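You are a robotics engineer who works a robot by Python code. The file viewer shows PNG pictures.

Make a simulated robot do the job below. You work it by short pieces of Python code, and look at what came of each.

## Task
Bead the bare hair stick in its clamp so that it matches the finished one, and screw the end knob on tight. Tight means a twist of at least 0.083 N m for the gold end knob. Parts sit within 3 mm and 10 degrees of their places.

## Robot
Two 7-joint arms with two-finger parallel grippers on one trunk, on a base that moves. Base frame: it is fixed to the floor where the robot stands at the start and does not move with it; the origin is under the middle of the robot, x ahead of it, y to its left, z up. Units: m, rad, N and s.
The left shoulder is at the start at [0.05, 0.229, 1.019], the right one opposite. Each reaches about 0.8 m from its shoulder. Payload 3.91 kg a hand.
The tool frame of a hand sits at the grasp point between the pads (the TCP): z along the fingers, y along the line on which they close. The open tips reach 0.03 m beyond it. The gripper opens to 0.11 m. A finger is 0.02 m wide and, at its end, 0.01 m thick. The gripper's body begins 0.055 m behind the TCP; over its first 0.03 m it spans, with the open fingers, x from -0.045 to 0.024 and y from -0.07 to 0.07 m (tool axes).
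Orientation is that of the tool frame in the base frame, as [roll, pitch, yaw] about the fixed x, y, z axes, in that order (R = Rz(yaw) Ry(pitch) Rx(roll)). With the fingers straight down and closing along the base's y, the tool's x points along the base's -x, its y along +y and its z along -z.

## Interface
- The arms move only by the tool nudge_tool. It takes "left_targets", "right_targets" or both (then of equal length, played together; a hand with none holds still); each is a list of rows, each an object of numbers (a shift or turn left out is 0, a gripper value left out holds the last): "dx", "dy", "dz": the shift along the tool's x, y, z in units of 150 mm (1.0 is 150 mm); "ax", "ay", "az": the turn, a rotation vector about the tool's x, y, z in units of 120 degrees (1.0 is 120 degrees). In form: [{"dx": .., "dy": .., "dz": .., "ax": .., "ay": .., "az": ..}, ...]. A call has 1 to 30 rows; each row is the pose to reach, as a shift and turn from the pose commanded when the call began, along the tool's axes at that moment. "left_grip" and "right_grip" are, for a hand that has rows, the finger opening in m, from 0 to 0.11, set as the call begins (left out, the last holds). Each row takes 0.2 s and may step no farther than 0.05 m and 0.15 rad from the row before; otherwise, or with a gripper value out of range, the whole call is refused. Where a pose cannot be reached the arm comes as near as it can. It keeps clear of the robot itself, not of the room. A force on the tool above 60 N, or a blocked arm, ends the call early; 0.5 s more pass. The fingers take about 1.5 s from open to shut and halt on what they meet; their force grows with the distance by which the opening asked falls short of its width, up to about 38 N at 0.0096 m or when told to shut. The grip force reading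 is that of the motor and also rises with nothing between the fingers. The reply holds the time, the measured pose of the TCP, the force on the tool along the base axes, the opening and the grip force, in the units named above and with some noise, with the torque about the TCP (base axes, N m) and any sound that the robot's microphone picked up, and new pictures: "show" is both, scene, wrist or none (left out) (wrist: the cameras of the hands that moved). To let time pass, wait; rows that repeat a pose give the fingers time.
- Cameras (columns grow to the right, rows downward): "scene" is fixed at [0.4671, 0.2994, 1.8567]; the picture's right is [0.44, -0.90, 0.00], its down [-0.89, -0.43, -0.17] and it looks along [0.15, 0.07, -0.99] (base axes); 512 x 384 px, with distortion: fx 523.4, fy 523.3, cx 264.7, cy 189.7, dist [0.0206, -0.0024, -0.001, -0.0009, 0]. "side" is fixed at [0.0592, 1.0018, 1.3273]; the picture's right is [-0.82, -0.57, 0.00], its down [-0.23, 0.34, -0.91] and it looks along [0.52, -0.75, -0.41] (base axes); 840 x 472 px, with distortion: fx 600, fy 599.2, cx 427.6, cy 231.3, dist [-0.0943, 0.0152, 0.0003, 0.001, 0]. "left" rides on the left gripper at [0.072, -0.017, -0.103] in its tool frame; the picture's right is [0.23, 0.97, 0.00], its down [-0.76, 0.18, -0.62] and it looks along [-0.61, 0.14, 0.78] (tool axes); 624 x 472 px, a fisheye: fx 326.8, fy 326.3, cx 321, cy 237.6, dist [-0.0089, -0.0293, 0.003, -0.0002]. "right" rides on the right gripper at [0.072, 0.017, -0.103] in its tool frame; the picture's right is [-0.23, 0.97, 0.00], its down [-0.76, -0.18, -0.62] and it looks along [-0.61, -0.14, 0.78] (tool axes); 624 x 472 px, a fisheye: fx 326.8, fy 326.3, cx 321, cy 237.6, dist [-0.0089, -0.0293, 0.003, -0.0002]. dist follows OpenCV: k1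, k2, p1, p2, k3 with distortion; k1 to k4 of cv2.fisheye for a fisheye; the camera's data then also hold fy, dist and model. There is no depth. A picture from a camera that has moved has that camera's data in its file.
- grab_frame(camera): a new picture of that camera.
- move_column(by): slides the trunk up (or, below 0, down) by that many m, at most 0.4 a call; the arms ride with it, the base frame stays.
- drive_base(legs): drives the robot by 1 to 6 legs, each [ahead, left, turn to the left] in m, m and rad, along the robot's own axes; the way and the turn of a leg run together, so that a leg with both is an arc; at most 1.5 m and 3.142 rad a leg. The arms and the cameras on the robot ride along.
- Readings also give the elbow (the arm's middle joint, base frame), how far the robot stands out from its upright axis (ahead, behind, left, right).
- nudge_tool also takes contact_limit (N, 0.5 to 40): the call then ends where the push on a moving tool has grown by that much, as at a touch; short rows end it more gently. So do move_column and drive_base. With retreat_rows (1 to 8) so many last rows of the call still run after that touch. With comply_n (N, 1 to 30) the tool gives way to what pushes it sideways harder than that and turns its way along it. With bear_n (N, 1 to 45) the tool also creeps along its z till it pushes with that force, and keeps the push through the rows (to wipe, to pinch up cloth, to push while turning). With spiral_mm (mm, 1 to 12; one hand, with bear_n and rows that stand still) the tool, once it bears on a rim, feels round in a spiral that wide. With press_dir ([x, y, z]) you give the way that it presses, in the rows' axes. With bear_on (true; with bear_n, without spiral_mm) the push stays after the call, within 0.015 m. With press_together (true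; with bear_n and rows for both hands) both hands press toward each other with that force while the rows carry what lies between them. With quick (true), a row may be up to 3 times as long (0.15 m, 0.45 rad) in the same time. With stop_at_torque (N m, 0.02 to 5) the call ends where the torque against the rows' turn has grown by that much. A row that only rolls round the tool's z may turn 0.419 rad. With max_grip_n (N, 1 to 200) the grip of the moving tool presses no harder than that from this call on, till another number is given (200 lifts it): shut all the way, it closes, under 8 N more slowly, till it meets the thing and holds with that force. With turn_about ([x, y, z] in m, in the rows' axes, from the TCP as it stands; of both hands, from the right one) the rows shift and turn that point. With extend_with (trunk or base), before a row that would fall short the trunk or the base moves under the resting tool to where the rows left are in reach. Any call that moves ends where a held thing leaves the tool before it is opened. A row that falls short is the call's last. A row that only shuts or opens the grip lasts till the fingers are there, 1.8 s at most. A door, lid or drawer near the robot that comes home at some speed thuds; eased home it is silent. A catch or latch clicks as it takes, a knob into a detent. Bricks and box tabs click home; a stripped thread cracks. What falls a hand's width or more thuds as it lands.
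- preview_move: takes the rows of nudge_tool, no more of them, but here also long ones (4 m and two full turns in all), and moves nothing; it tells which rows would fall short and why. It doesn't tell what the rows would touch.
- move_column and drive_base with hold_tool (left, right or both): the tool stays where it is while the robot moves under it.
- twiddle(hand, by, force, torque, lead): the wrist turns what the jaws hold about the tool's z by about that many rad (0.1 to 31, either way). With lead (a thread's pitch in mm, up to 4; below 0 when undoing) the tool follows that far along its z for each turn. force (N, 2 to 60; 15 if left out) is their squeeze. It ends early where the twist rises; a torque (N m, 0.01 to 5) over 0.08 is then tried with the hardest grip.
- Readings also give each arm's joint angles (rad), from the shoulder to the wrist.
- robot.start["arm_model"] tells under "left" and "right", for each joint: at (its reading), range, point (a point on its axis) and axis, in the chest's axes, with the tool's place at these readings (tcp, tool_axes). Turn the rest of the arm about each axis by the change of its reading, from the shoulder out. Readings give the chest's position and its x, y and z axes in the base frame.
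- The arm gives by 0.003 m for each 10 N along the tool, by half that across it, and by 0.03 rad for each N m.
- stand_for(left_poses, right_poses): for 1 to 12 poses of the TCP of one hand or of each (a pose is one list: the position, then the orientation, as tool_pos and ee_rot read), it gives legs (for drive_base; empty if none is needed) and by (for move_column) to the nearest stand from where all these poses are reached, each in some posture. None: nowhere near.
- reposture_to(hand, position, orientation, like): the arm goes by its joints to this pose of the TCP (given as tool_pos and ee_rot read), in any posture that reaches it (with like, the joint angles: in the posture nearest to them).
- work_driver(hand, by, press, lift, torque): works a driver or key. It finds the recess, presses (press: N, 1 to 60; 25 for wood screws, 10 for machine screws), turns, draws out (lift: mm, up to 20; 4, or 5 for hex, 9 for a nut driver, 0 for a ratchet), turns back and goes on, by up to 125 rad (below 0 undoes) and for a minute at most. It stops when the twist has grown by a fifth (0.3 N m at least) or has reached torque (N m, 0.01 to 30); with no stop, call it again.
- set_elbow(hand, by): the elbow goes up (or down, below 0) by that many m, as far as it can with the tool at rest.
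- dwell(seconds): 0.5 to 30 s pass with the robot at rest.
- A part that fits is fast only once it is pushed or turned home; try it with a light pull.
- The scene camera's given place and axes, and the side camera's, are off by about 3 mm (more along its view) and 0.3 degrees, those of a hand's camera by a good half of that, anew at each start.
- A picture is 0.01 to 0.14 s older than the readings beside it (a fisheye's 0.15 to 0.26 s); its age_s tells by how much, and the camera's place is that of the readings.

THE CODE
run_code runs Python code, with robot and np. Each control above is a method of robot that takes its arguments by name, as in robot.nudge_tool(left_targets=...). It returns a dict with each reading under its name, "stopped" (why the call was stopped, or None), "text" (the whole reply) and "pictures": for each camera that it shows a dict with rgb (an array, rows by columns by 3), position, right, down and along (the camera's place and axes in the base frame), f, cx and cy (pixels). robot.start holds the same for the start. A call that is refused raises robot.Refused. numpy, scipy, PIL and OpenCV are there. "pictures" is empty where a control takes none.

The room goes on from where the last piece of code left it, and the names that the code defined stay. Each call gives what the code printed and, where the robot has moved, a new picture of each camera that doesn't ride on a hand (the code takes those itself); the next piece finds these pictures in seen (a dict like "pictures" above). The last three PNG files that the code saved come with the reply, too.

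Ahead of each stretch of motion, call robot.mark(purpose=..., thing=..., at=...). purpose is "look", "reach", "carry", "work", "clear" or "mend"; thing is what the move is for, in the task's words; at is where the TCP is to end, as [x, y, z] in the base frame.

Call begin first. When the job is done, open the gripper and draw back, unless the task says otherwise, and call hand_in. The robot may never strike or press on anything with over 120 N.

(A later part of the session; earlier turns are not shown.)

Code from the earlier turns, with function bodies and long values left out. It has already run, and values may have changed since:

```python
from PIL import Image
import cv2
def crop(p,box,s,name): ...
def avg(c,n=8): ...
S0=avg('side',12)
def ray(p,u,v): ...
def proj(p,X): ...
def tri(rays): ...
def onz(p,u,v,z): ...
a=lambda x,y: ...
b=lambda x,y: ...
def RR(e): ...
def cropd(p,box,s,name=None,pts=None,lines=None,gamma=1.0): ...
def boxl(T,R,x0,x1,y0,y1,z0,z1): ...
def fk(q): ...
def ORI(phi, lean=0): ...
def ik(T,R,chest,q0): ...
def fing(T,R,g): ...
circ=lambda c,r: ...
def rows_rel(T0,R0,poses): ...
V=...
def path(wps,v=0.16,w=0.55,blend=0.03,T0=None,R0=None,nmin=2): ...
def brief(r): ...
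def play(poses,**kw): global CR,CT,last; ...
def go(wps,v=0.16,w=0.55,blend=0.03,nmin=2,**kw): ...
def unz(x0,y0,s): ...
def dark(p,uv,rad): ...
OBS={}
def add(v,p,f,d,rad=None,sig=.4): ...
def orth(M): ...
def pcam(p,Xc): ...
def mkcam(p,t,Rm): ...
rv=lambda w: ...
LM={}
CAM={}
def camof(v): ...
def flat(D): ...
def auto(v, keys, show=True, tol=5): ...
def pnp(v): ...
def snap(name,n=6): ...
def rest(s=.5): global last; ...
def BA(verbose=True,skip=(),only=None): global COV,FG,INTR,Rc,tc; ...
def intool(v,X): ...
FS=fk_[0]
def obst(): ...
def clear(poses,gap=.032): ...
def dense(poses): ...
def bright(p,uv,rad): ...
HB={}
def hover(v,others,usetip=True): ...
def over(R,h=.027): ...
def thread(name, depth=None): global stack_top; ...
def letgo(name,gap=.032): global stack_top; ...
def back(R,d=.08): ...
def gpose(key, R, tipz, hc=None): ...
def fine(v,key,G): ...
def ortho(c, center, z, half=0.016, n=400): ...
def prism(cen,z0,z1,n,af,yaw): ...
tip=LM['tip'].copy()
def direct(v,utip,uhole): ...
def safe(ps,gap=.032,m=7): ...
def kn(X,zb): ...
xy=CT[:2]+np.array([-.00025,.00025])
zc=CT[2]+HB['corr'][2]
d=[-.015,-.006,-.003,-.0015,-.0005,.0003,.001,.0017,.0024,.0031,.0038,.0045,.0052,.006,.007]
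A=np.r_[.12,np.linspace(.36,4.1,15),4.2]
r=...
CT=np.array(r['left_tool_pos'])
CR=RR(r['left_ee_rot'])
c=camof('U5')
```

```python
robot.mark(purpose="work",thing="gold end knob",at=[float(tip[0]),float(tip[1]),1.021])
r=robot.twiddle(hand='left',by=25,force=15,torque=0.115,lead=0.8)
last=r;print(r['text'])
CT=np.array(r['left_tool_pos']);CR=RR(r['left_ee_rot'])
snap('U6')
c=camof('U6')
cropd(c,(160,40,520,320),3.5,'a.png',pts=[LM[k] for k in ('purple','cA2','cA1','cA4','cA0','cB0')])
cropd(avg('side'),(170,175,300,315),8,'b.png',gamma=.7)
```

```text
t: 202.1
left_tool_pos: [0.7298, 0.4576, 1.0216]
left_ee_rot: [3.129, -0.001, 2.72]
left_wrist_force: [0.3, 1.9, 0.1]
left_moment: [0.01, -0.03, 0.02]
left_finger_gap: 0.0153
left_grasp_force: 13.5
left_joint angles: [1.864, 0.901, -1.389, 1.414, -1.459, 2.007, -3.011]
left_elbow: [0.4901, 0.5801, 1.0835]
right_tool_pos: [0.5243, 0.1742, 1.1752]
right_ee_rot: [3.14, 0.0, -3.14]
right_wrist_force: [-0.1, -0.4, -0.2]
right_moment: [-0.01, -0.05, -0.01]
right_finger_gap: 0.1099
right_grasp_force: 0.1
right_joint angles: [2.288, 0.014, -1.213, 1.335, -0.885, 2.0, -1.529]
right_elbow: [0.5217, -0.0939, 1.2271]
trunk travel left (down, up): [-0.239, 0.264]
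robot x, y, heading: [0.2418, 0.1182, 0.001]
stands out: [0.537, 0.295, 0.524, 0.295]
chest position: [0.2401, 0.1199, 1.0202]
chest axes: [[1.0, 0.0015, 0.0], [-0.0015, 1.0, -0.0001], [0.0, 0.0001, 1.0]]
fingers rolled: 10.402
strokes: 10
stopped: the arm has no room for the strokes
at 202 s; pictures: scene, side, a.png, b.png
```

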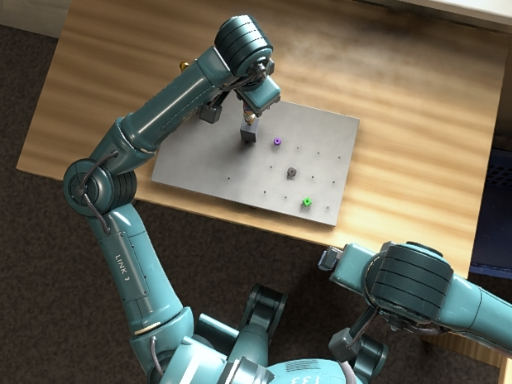

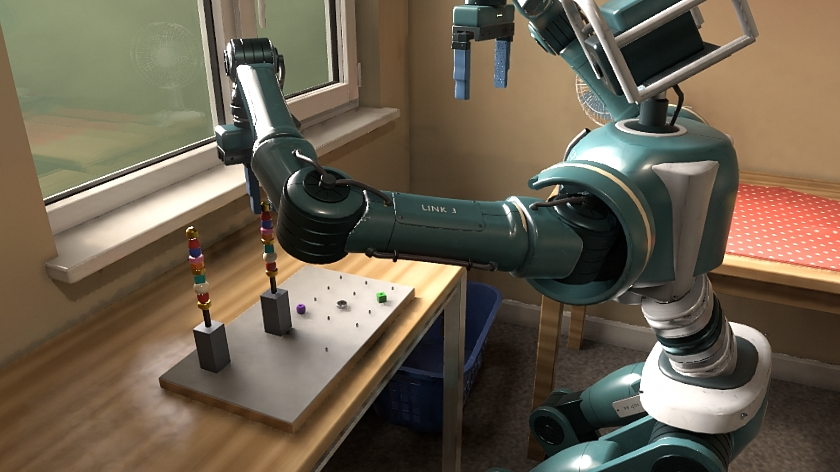

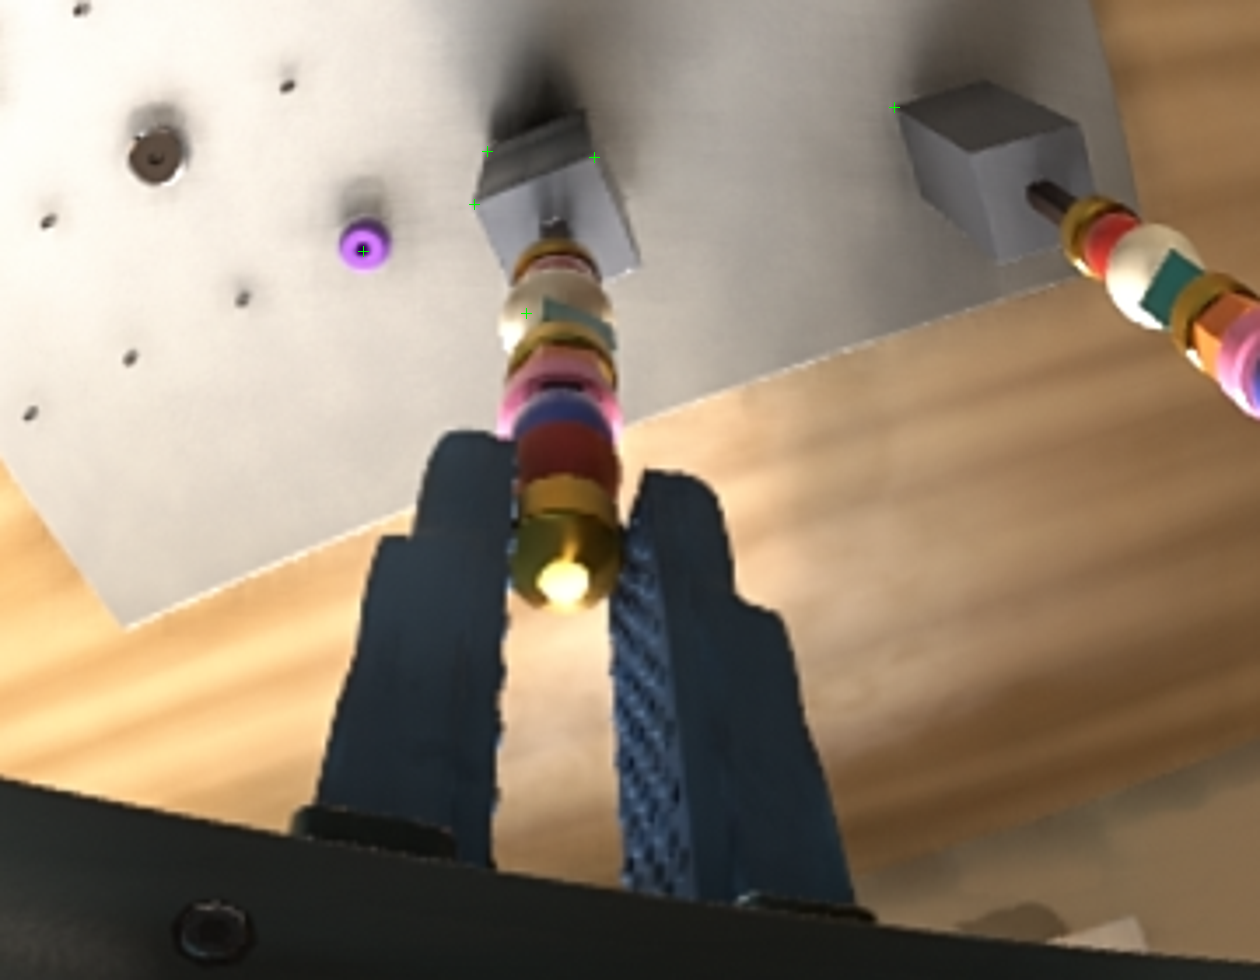

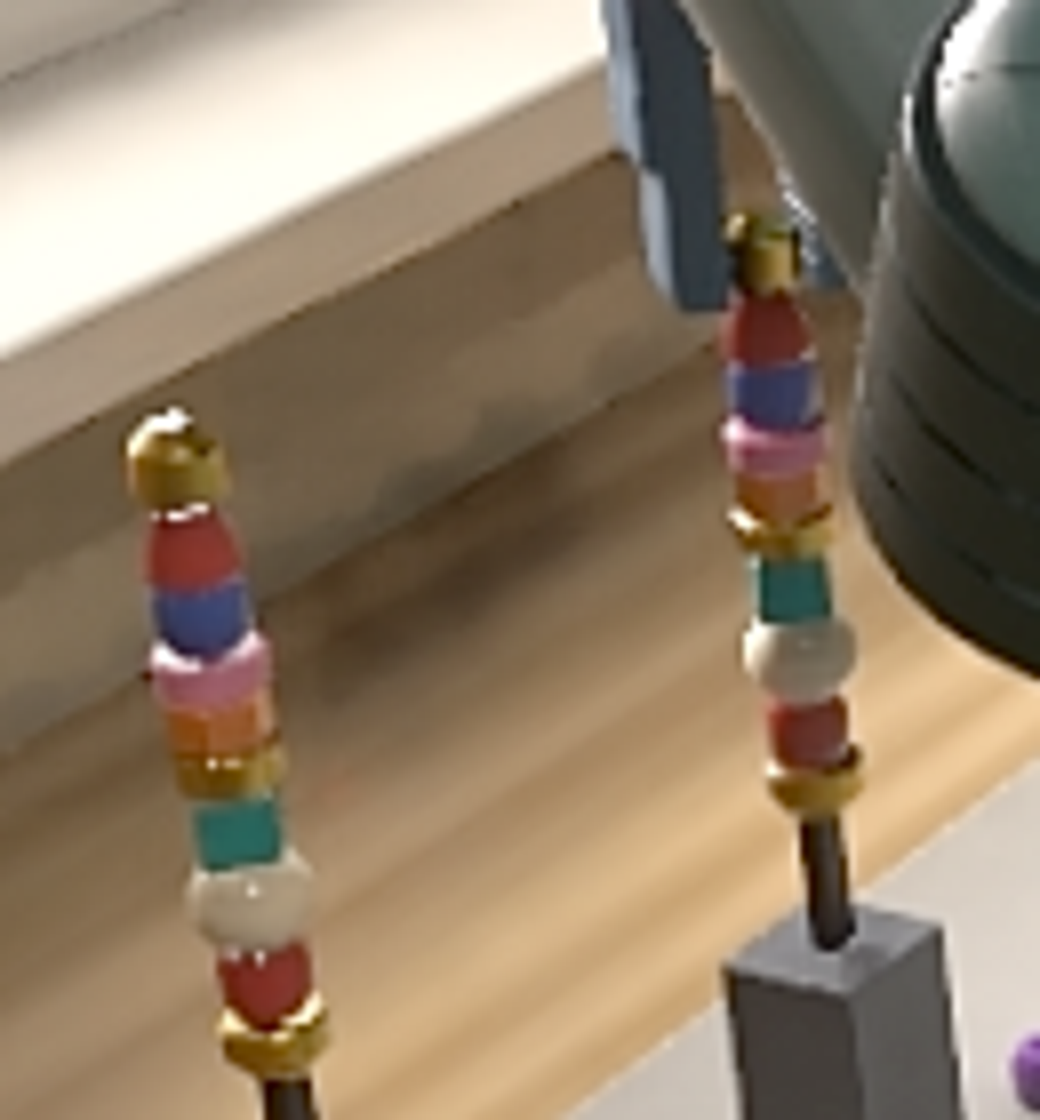

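```python
robot.mark(purpose="work",thing="gold end knob",at=[float(tip[0]),float(tip[1]),1.022])
A=np.r_[0,0,-.1,-np.linspace(.35,3.1,11),-3.2]
r=robot.nudge_tool(left_targets=[dict(az=float(x/np.radians(120))) for x in A],left_grip=.026)
last=r;print(r['text'])
CT=np.array(r['left_tool_pos']);CR=RR(r['left_ee_rot'])
rest();snap('U7');auto('U7',['purple','green'])
c=camof('U7')
cropd(c,(100,0,560,340),3,'a.png',pts=[LM[k] for k in ('purple','green','cA2','cA1','cA3','cA4','cA6','cB0','cB1')])
cropd(avg('side'),(170,175,300,315),8,'b.png',gamma=.7)
cropd(c,(290,150,355,225),12,'c.png',pts=[np.array([tip[0],tip[1],1.005])],gamma=.8)
```

```text
t: 205.7
left_tool_pos: [0.7293, 0.4574, 1.0222]
left_ee_rot: [-3.132, -0.003, -0.364]
left_wrist_force: [-0.4, 0.1, -0.3]
left_moment: [-0.03, -0.02, 0.0]
left_finger_gap: 0.0259
left_grasp_force: 0.1
left_joint angles: [2.182, 0.888, -1.874, 1.407, -1.237, 1.81, 0.134]
left_elbow: [0.4661, 0.5773, 1.1346]
right_tool_pos: [0.5242, 0.174, 1.1752]
right_ee_rot: [3.14, 0.0, -3.14]
right_wrist_force: [-0.4, 0.4, 0.2]
right_moment: [0.01, 0.0, 0.0]
right_finger_gap: 0.1099
right_grasp_force: 0.1
right_joint angles: [2.29, 0.012, -1.213, 1.333, -0.885, 2.002, -1.529]
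right_elbow: [0.5177, -0.0948, 1.2289]
left joints allow a turn about the tool's z of: [3.142, -2.967]
trunk travel left (down, up): [-0.239, 0.264]
robot x, y, heading: [0.2418, 0.1182, 0.001]
stands out: [0.588, 0.295, 0.524, 0.295]
chest position: [0.2412, 0.1198, 1.0188]
chest axes: [[1.0, 0.0015, 0.0001], [-0.0015, 1.0, 0.0], [-0.0001, 0.0, 1.0]]
t 206.2 pos [0.7294, 0.4574, 1.0221] cmd [0.7293 0.4574 1.0222] rot err [ 0.0016  0.0015 -0.004 ] F [0.5, 0.4, 1.2] M [0.02, -0.02, 0.0] gap 0.0259 grip 0.0 elbow [0.4641, 0.5776, 1.1337] q [2.18, 0.888, -1.874, 1.407, -1.237, 1.81, 0.131] stopped None
   left_mean force [-0.22, -0.5, -0.38]
   right_mean force [-0.1, -0.06, 0.39]
purple [0.1 0.8]; green [0.3 0.9]; 
pnp U7 actual-cmd mm [ 0.66  0.04 -0.37] drot [ 0.2 -0.6  0.1] res {'purple': 0.1, 'green': 0.3}
at 206 s; pictures: scene, side, a.png, b.png, c.png
```

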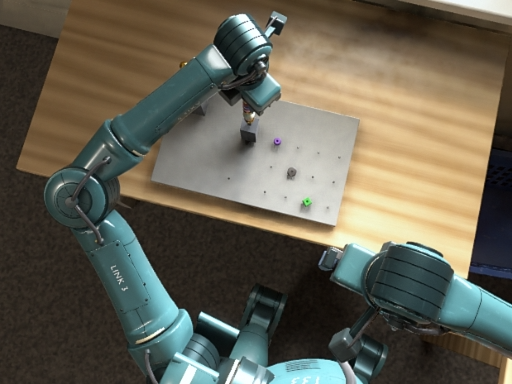

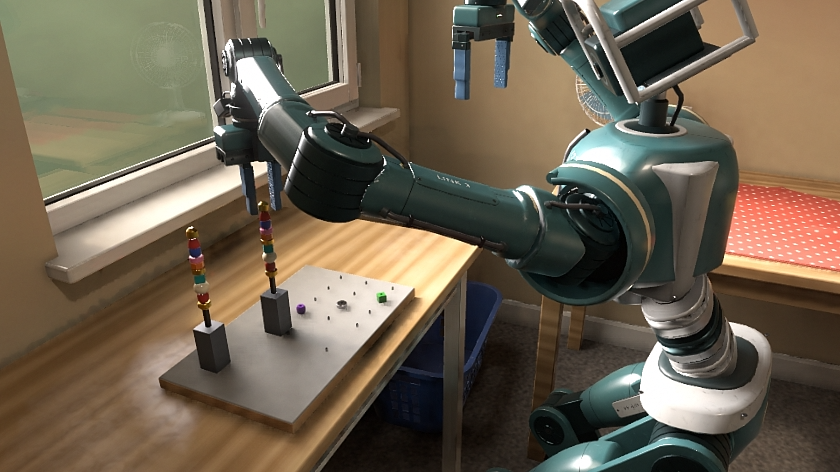

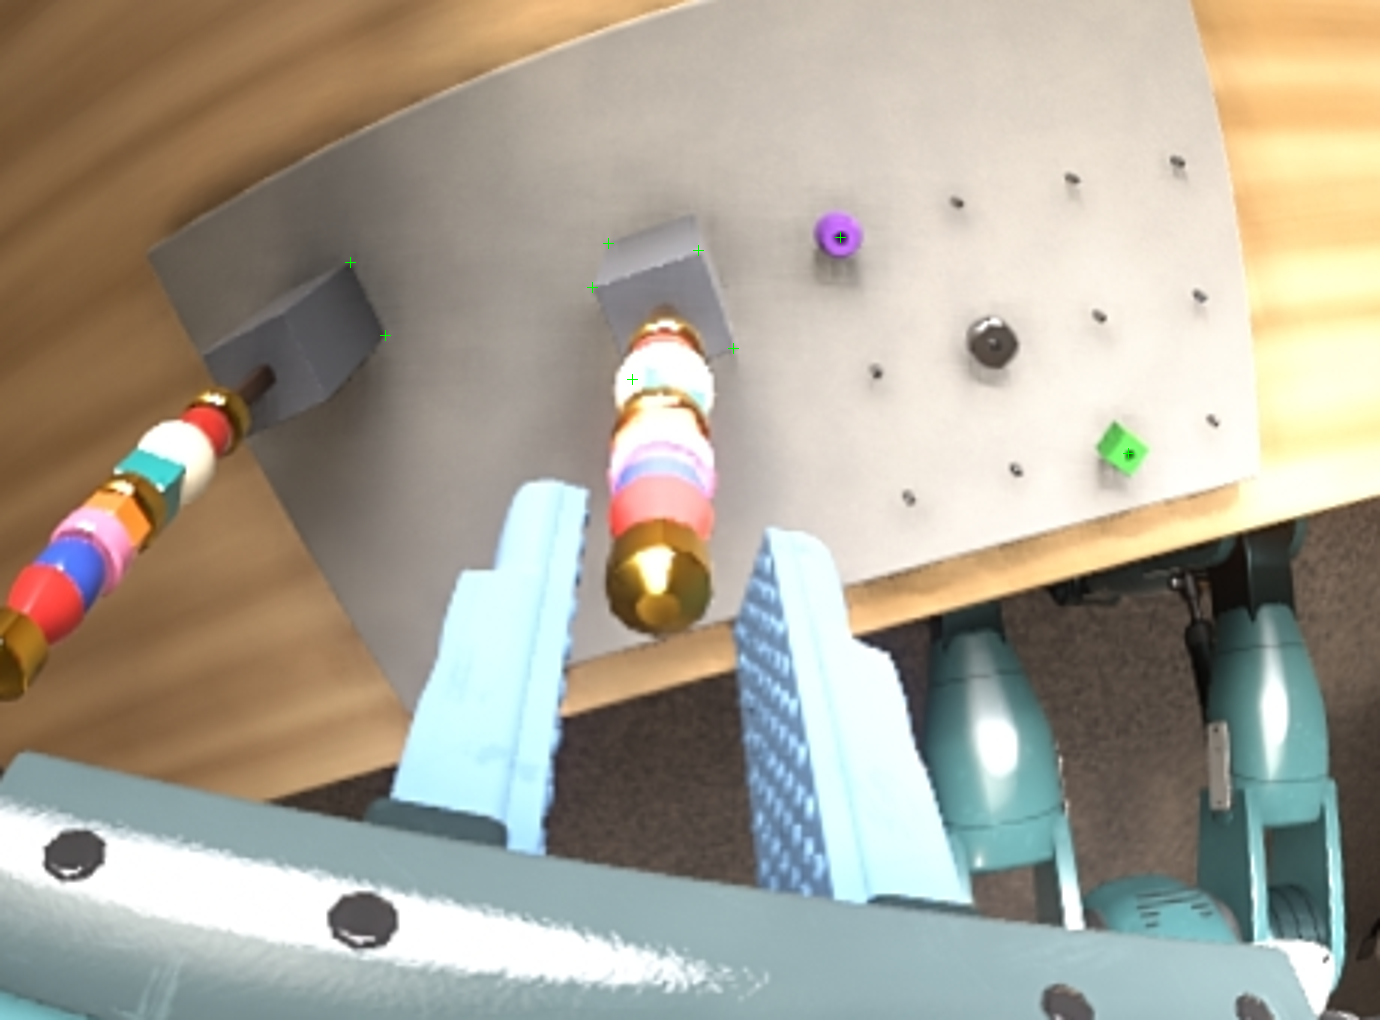

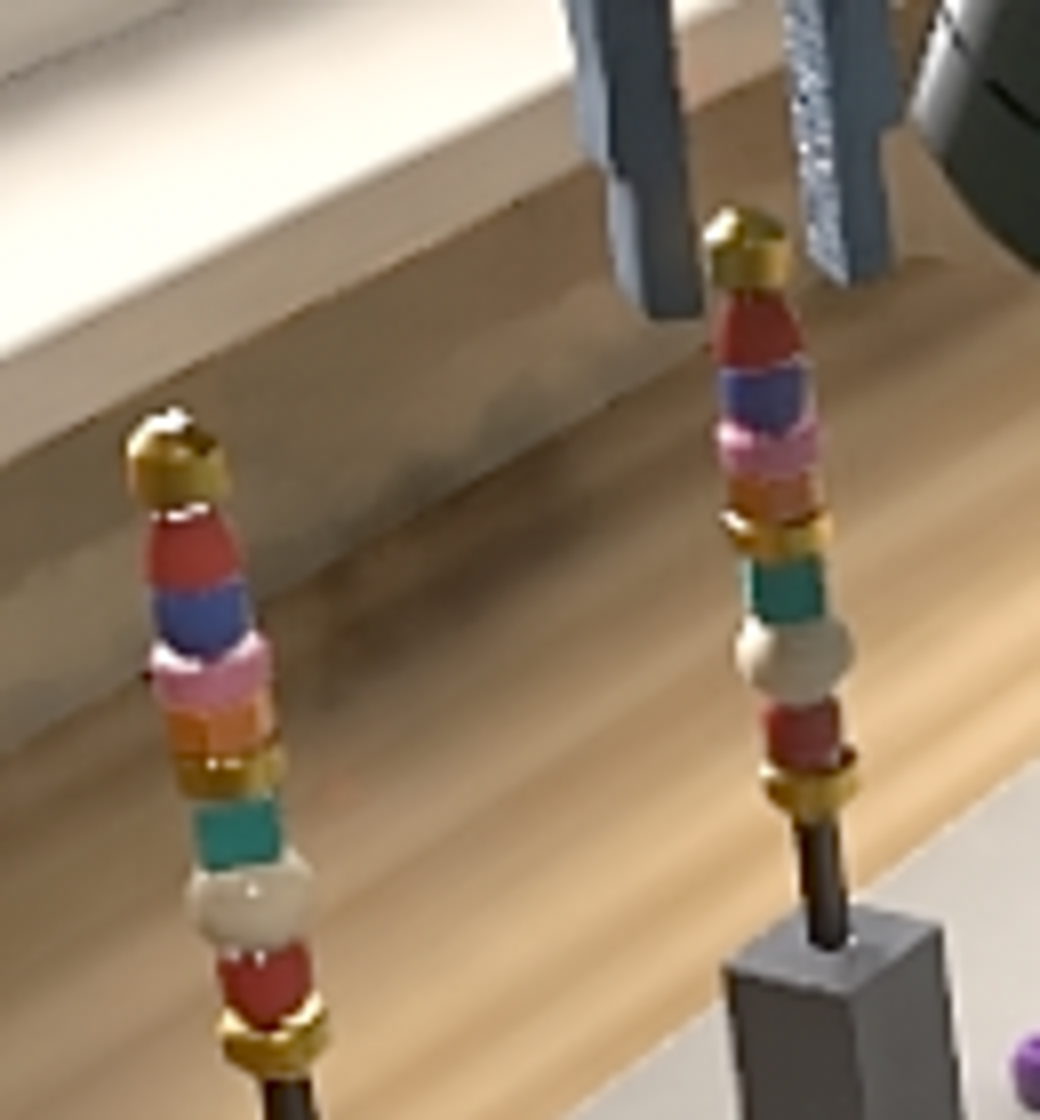

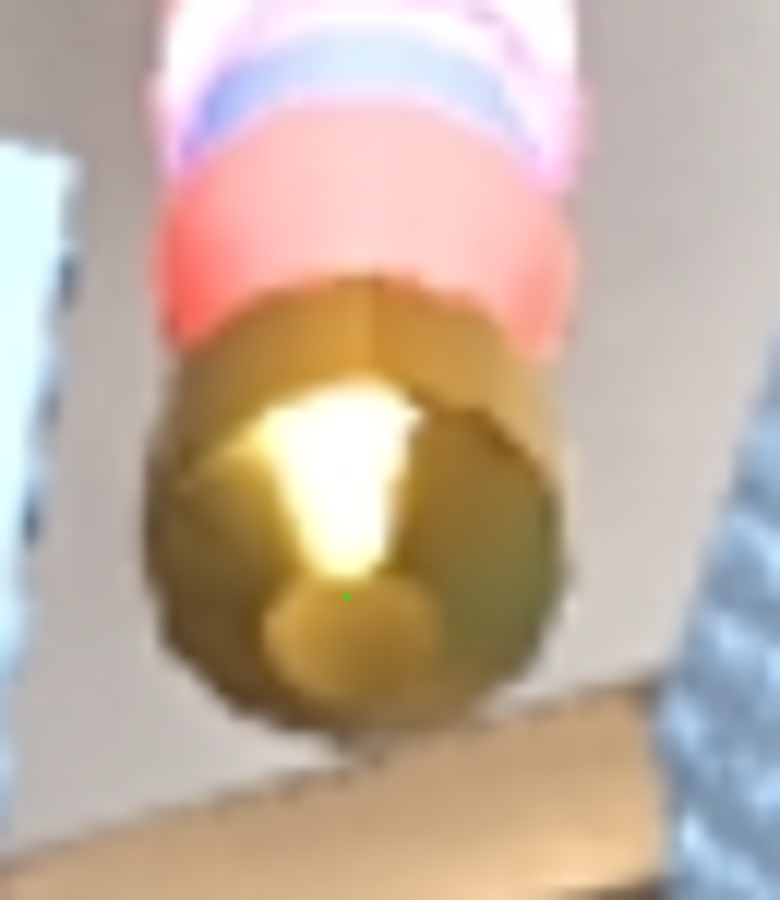

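```python
S7=avg('side',16);cs={**CAM['side'],'rgb':S7['rgb']}
auto('T4',['purple'])
# finished knob: top flat
print('fin top',tri([ray(camof('N3'),*unz(415,125,8)(478,928)),ray(camof('L8'),*unz(160,0,4)(1259,1034)),ray(cs,*unz(170,175,8)(172,418))]))
print('new top',tri([ray(camof('U7'),*unz(290,150,12)(352,636)),ray(cs,*unz(170,175,8)(744,214))]))
def kn2(X,zb): return [circ([X[0],X[1],zb],.0075),circ([X[0],X[1],zb+.0105],.0075),circ([X[0],X[1],zb+.015],.0028)]
def vstrip(c,X,z0=.87,z1=1.015,w=.016,res=.00015):
    h=np.cross([0,0,1],np.array(X)-c['position']);h=-h/np.linalg.norm(h)
    Z,Hh=np.meshgrid(np.arange(z1,z0,-res),np.arange(-w,w,res),indexing='ij')
    Pn=np.column_stack([X[0]+Hh.ravel()*h[0],X[1]+Hh.ravel()*h[1],Z.ravel()]);U=proj(c,Pn).reshape(*Z.shape,2).astype(np.float32)
    im=cv2.remap((255*(c['rgb']/255.)**.7).astype(np.uint8),U[...,0],U[...,1],cv2.INTER_CUBIC)
    for z in np.arange(.875,z1,.005): im[int((z1-z)/res):int((z1-z)/res)+1,:14]=(0,255,0)
    return im
Image.fromarray(np.hstack([vstrip(cs,FS),vstrip(cs,tip),vstrip({**cs,'rgb':S0['rgb']},tip)])).save('a.png')
Image.fromarray(np.hstack([vstrip(cs,FS,.965,res=.00007),vstrip(cs,tip,.965,res=.00007)])).save('b.png')
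```

```text
purple [-0.7  0.1]; 
pnp T4 actual-cmd mm [-0.32 -0.02 -0.02] drot [ 0.3  0.2 -0. ] res {'purple': 0.1}
fin top (array([0.7364, 0.5805, 1.0064]), [0.55, 0.72, 0.35])
new top (array([0.7306, 0.4586, 1.0059]), [0.32, 0.32])
at 206 s; pictures: a.png, b.png
```

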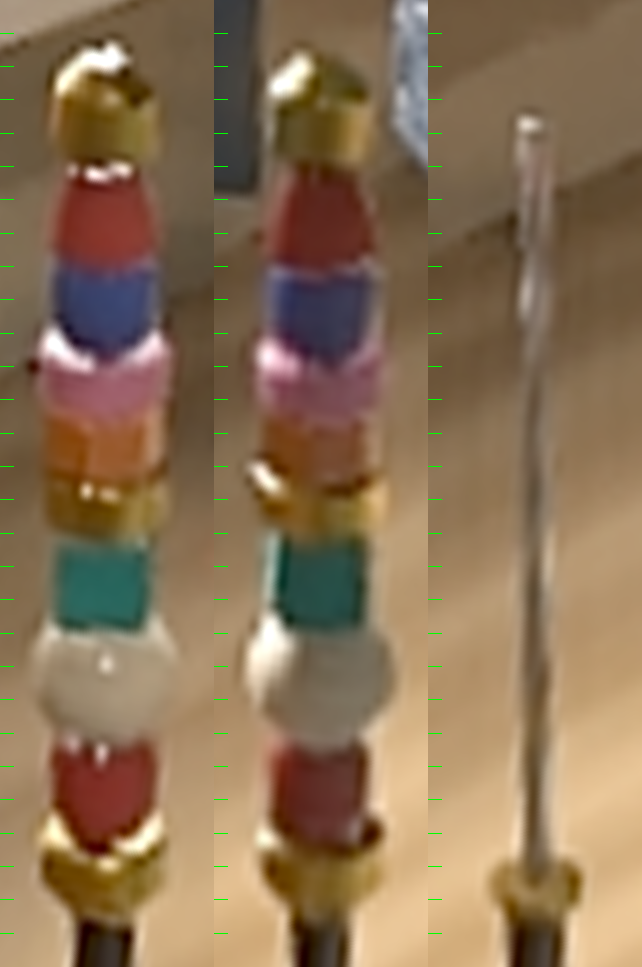

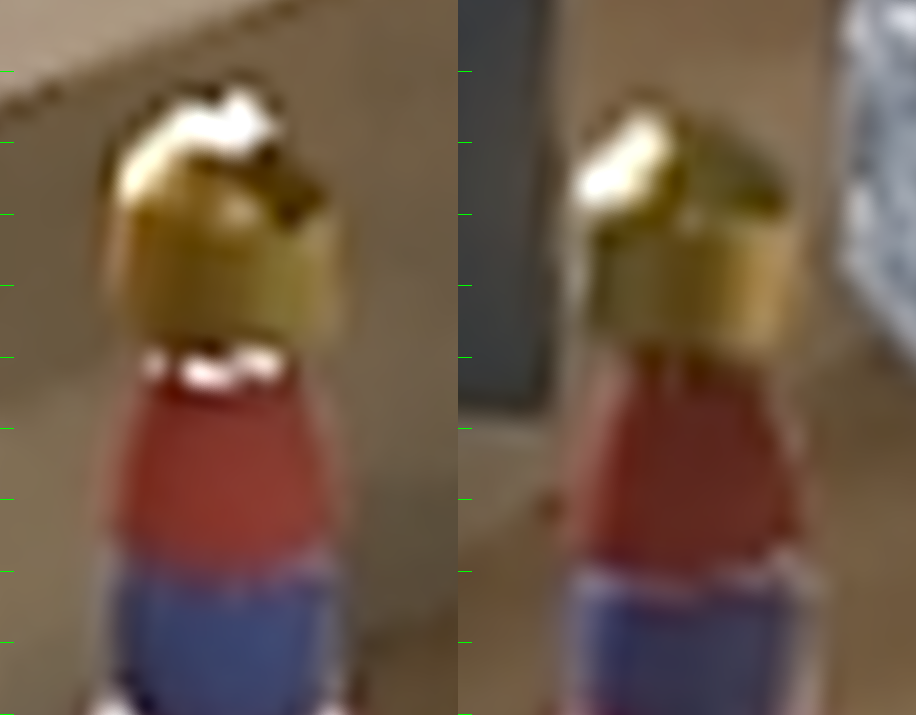

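```python
CT=V['U7']['Tb'].copy();CR=V['U7']['Rb'].copy()
phi=np.degrees(np.arctan2(CR[1,0],CR[0,0]));print(phi,CT,CR[:,2])
play([(np.array([.7311,.4585,1.0225]),ORI(phi))])
r=robot.twiddle(hand='left',by=15,force=15,torque=0.115,lead=0.6)
last=r;print(r['text'])
CT=np.array(r['left_tool_pos']);CR=RR(r['left_ee_rot'])
snap('U8')
c=camof('U8')
cropd(c,(100,0,560,340),3,'a.png',pts=[LM[k] for k in ('purple','green','cA2','cA1','cA3','cA4','cA6','cB0','cB1')])
S9=avg('side',16);c9={**cs,'rgb':S9['rgb']}
Image.fromarray(np.hstack([vstrip(c9,FS),vstrip(cs,tip),vstrip(c9,tip)])).save('b.png')
```

```text
-21.07780569312628 [0.73   0.4574 1.0218] [ 0.0053  0.0098 -0.9999]
t 206.7 pos [0.7324, 0.4578, 1.0232] cmd [0.7311 0.4585 1.0225] rot err [ 0.0095 -0.0047 -0.0001] F [-0.6, -1.4, 0.3] M [-0.01, 0.02, -0.02] gap 0.0259 grip 0.1 elbow [0.4671, 0.5811, 1.1331] q [2.18, 0.885, -1.874, 1.398, -1.237, 1.812, 0.126] stopped None
   left joints allow a turn about the tool's z of [3.142, -2.967]
t: 253.4
left_tool_pos: [0.732, 0.458, 1.0216]
left_ee_rot: [-3.139, 0.011, -1.922]
left_wrist_force: [0.5, -1.1, -0.5]
left_mean force: [0.1, -0.07, -0.15]
left_moment: [0.03, -0.03, 0.01]
left_finger_gap: 0.0245
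left_grasp_force: 0.0
left_joint angles: [1.841, 0.897, -1.354, 1.403, -1.475, 2.021, -1.381]
left_elbow: [0.4918, 0.5804, 1.0774]
right_tool_pos: [0.5243, 0.174, 1.1752]
right_ee_rot: [3.14, 0.0, -3.14]
right_wrist_force: [0.5, -0.1, 0.6]
right_mean force: [0.04, 0.05, 0.12]
right_moment: [-0.02, 0.0, 0.03]
right_finger_gap: 0.1099
right_grasp_force: 0.0
right_joint angles: [2.288, 0.012, -1.213, 1.335, -0.885, 2.002, -1.529]
right_elbow: [0.5186, -0.0929, 1.2287]
trunk travel left (down, up): [-0.239, 0.264]
robot x, y, heading: [0.2418, 0.1182, 0.001]
stands out: [0.551, 0.295, 0.524, 0.295]
chest position: [0.2412, 0.1198, 1.0192]
chest axes: [[1.0, 0.0015, 0.0], [-0.0015, 1.0, 0.0], [0.0, 0.0, 1.0]]
fingers rolled: 11.292
strokes: 10
stopped: the twist at the wrist rose to the torque asked for
at 253 s; pictures: scene, side, a.png, b.png
```

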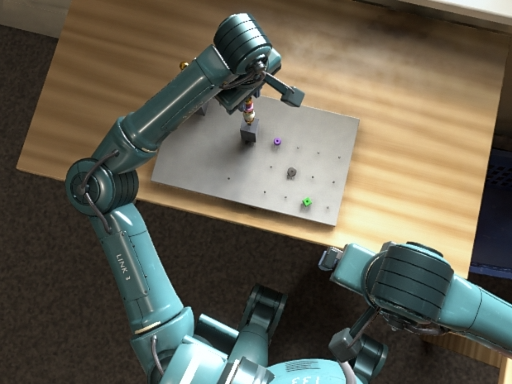

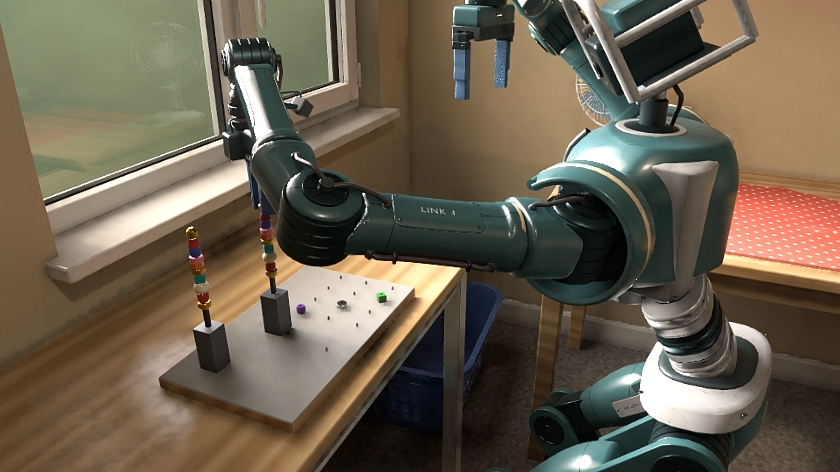

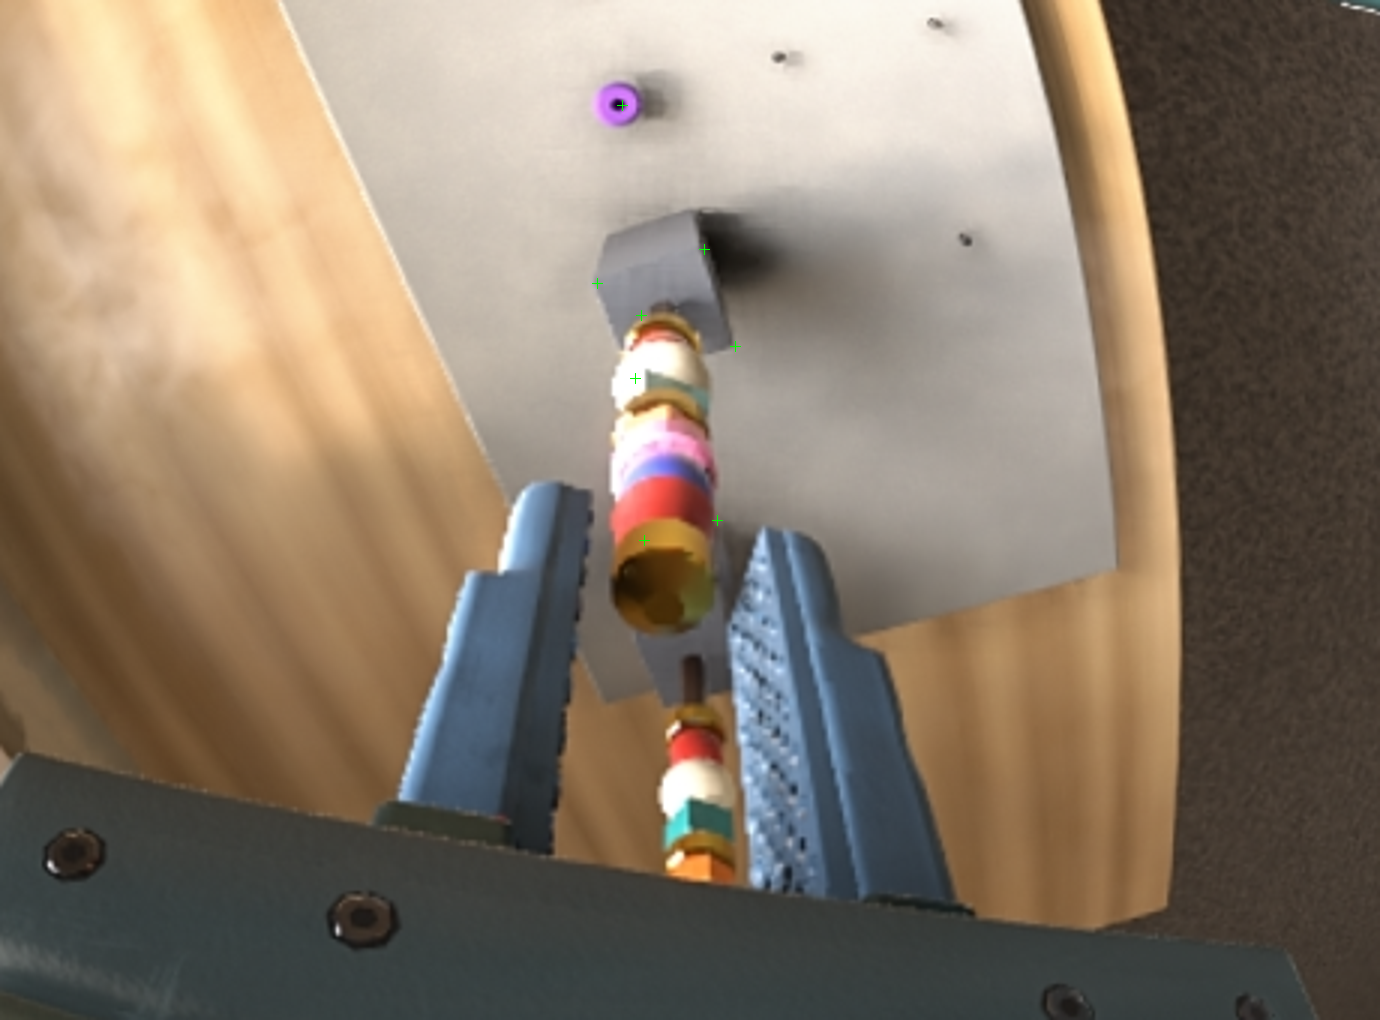

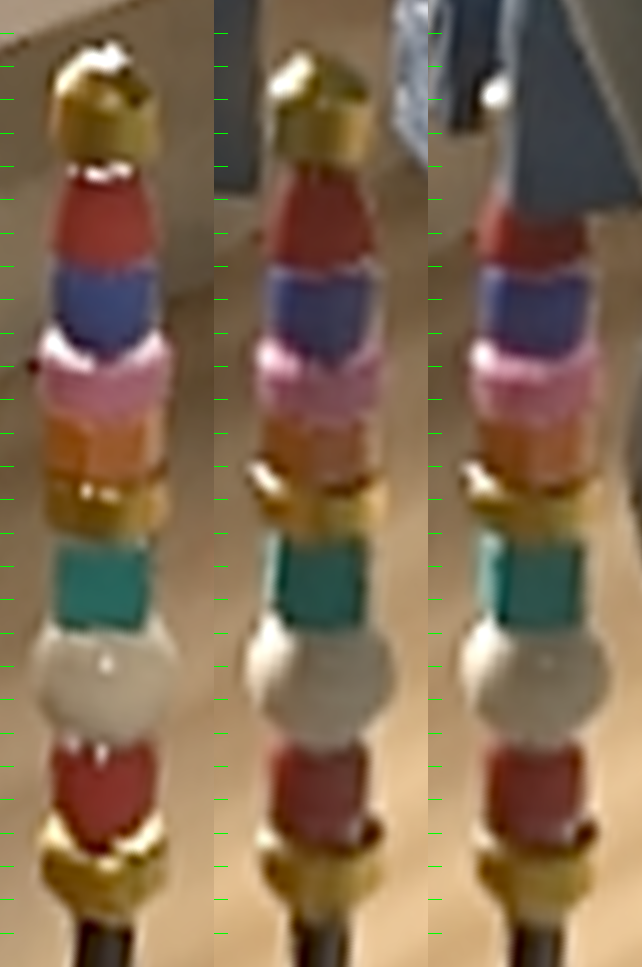

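```python
auto('U8',['purple'])
Image.fromarray(np.hstack([cropd(V[v]['p'],(295,70,348,160),8,gamma=g_) for v,g_ in (('U6',.8),('U7',1.3),('U8',.8))])).save('a.png')
Image.fromarray(np.hstack([vstrip(c9,FS,.84,.97,res=.00013),vstrip({**cs,'rgb':S0['rgb']},tip,.84,.97,res=.00013),vstrip(cs,tip,.84,.97,res=.00013),vstrip(c9,tip,.84,.97,res=.00013)])).save('b.png')
Image.fromarray(np.vstack([np.hstack([ortho(camof(v),tip,.924,.014,330) for v in ('T4','U4','U6','U8')]),np.hstack([ortho(camof(v),FS,.924,.014,330) for v in ('T4','U7','U6','U8')])])).save('c.png')
```

```text
purple [-1.4 -0.2]; 
pnp U8 actual-cmd mm [-0.97  0.28 -0.02] drot [ 0.2  0.6 -0.1] res {'purple': 0.3}
at 253 s; pictures: a.png, b.png, c.png
```

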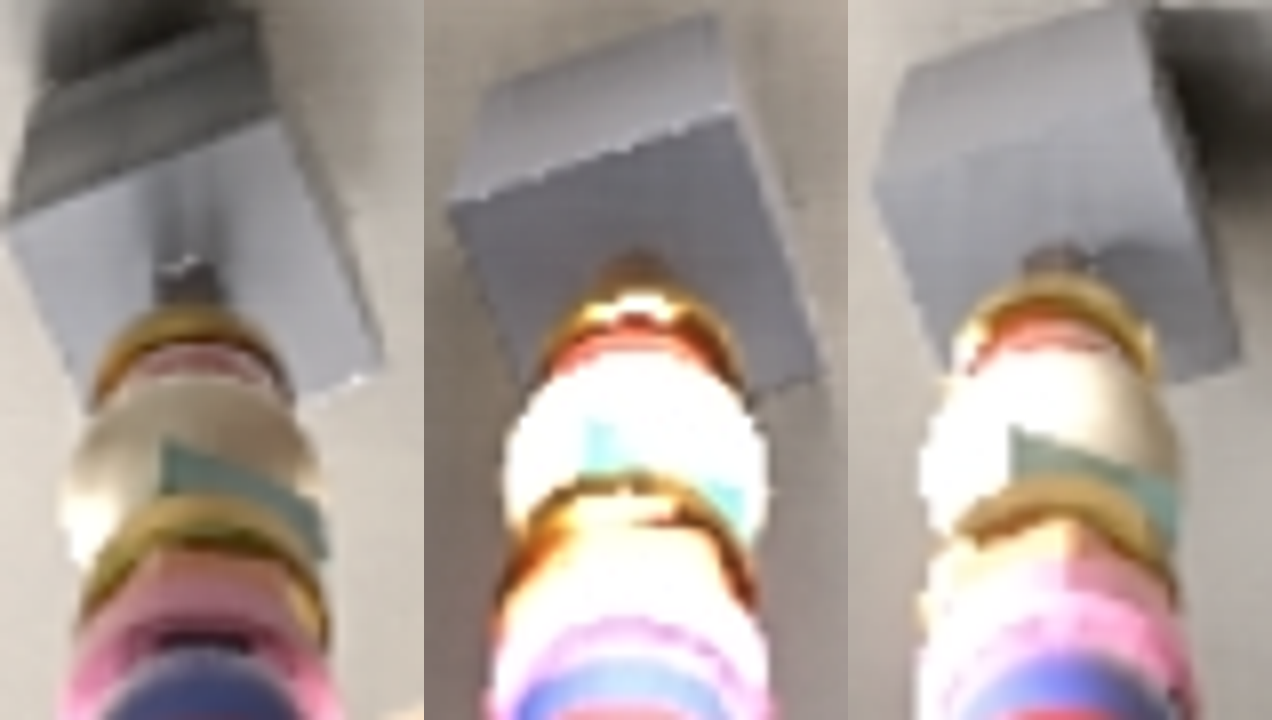

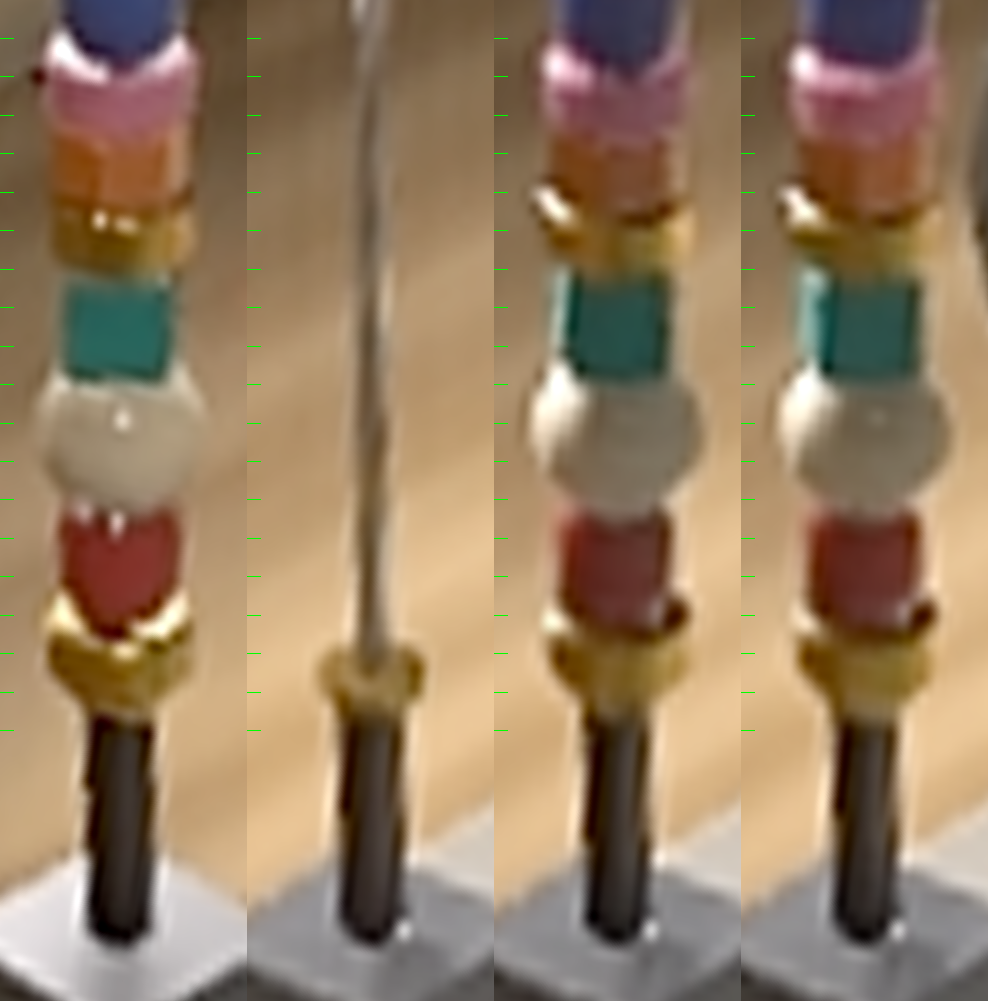

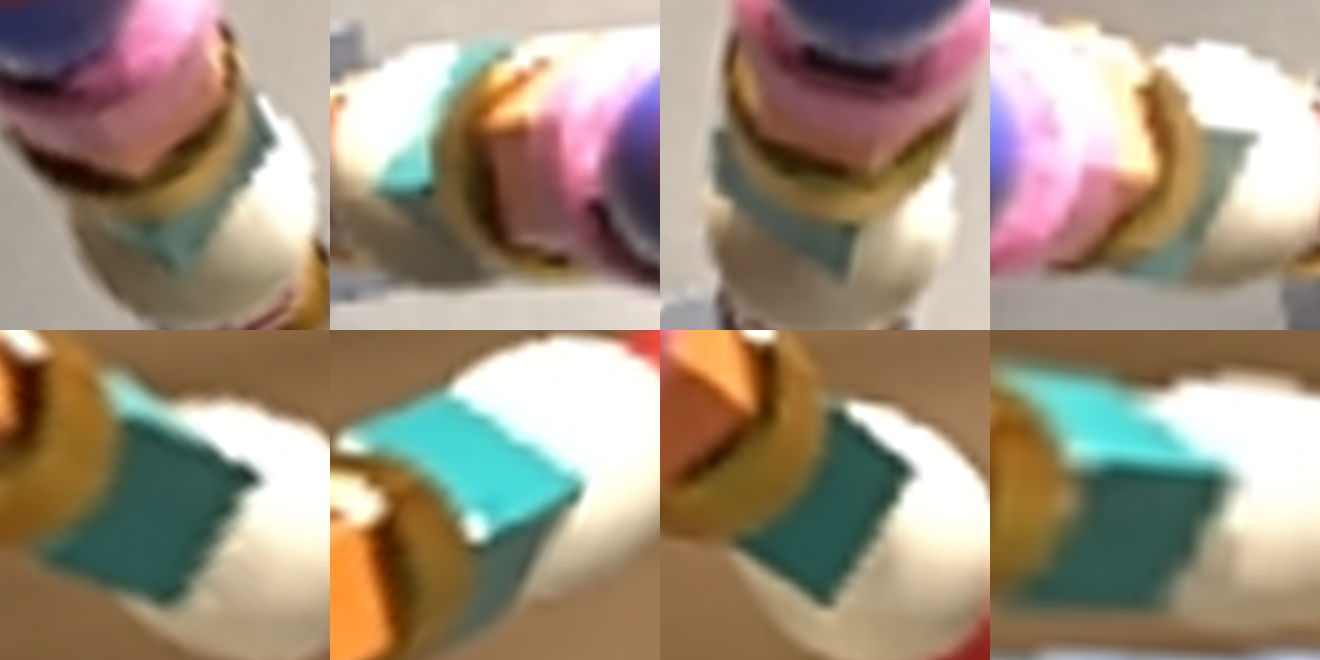

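```python
robot.mark(purpose="work",thing="gold end knob",at=CT.tolist())
r=robot.nudge_tool(left_targets=[dict(dz=0.0)],left_grip=0.0,max_grip_n=30)
print(r['left_moment'],r['left_wrist_force'],r['left_ee_rot'],r['left_finger_gap'],r['left_grasp_force'],r['stopped'])
y0=r['left_ee_rot'][2]
r=robot.nudge_tool(left_targets=[dict(az=float(x/np.radians(120))) for x in np.arange(1,26)*.012],stop_at_torque=0.11)
last=r;print(r['text']);print('turned',y0-r['left_ee_rot'][2])
```

```text
[-0.01, 0.01, 0.0] [0.0, 0.4, 0.6] [3.141, 0.009, -1.923] 0.0152 25.9 None
t: 261.3
left_tool_pos: [0.732, 0.458, 1.0216]
left_ee_rot: [3.142, 0.01, -2.221]
left_wrist_force: [-0.1, 0.6, 1.0]
left_moment: [0.06, 0.06, 0.11]
left_finger_gap: 0.0152
left_grasp_force: 25.9
left_joint angles: [2.039, 0.908, -1.656, 1.405, -1.339, 1.895, -1.702]
left_elbow: [0.4775, 0.5797, 1.111]
right_tool_pos: [0.5243, 0.174, 1.1752]
right_ee_rot: [3.14, 0.0, -3.14]
right_wrist_force: [0.1, 0.1, 0.2]
right_moment: [0.01, 0.0, 0.0]
right_finger_gap: 0.1099
right_grasp_force: 0.0
right_joint angles: [2.288, 0.012, -1.213, 1.335, -0.885, 2.002, -1.529]
right_elbow: [0.5204, -0.0953, 1.2247]
left joints allow a turn about the tool's z of: [1.222, -4.712]
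trunk travel left (down, up): [-0.239, 0.264]
robot x, y, heading: [0.2418, 0.1182, 0.001]
stands out: [0.549, 0.295, 0.523, 0.295]
chest position: [0.2413, 0.1198, 1.0192]
chest axes: [[1.0, 0.0015, 0.0], [-0.0015, 1.0, 0.0], [0.0, 0.0, 1.0]]
turned 0.29800000000000004
at 261 s; pictures: scene, side
```

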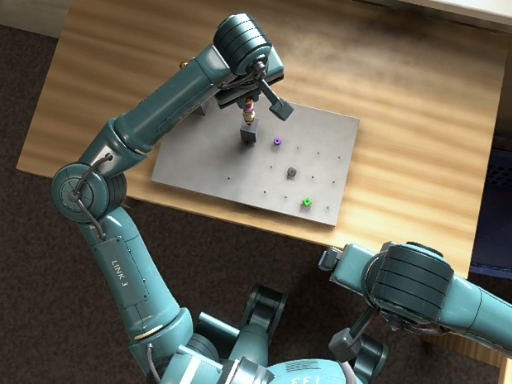

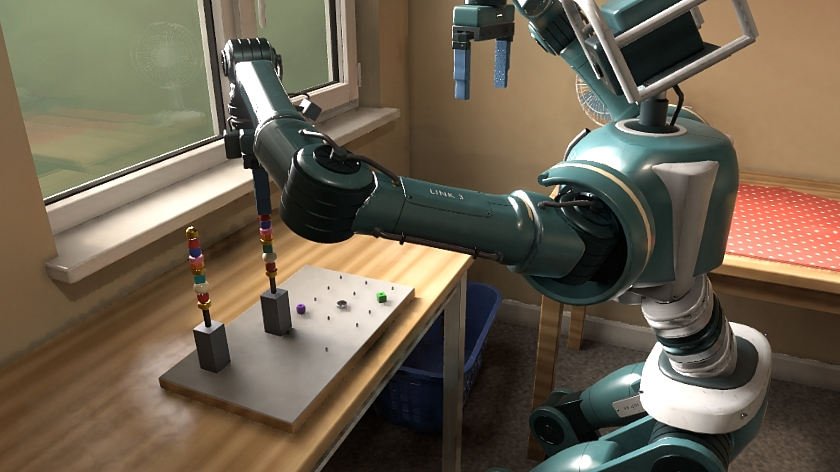

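```python
Ms=[]
for i in range(5):
    r=robot.dwell(seconds=.5);Ms.append(r['left_moment'])
last=r;print(np.array(Ms),np.mean(Ms,0),r['left_mean force'],r['left_finger_gap'])
CT=np.array(r['left_tool_pos']);CR=RR(r['left_ee_rot']);snap('U9');auto('U9',['purple'])
Image.fromarray(np.hstack([cropd(V[v]['p'],(285,65,360,220),7,gamma=.7) for v in ('U8','U9')])).save('a.png')
Image.fromarray(np.hstack([ortho(camof(v),tip,1.001,.011,450) for v in ('U7','U8','U9')])).save('b.png')
```

```text
[[-0.01 -0.02  0.05]
 [-0.1   0.04  0.05]
 [ 0.04  0.06  0.05]
 [ 0.03 -0.06  0.05]
 [-0.11  0.03  0.03]] [-0.03   0.01   0.046] [0.05, 0.36, -0.05] 0.0152
purple [-1.  -0.2]; 
pnp U9 actual-cmd mm [-0.5   0.44 -0.04] drot [ 0.4  0.4 -0.1] res {'purple': 0.2}
at 264 s; pictures: scene, side, a.png, b.png
```

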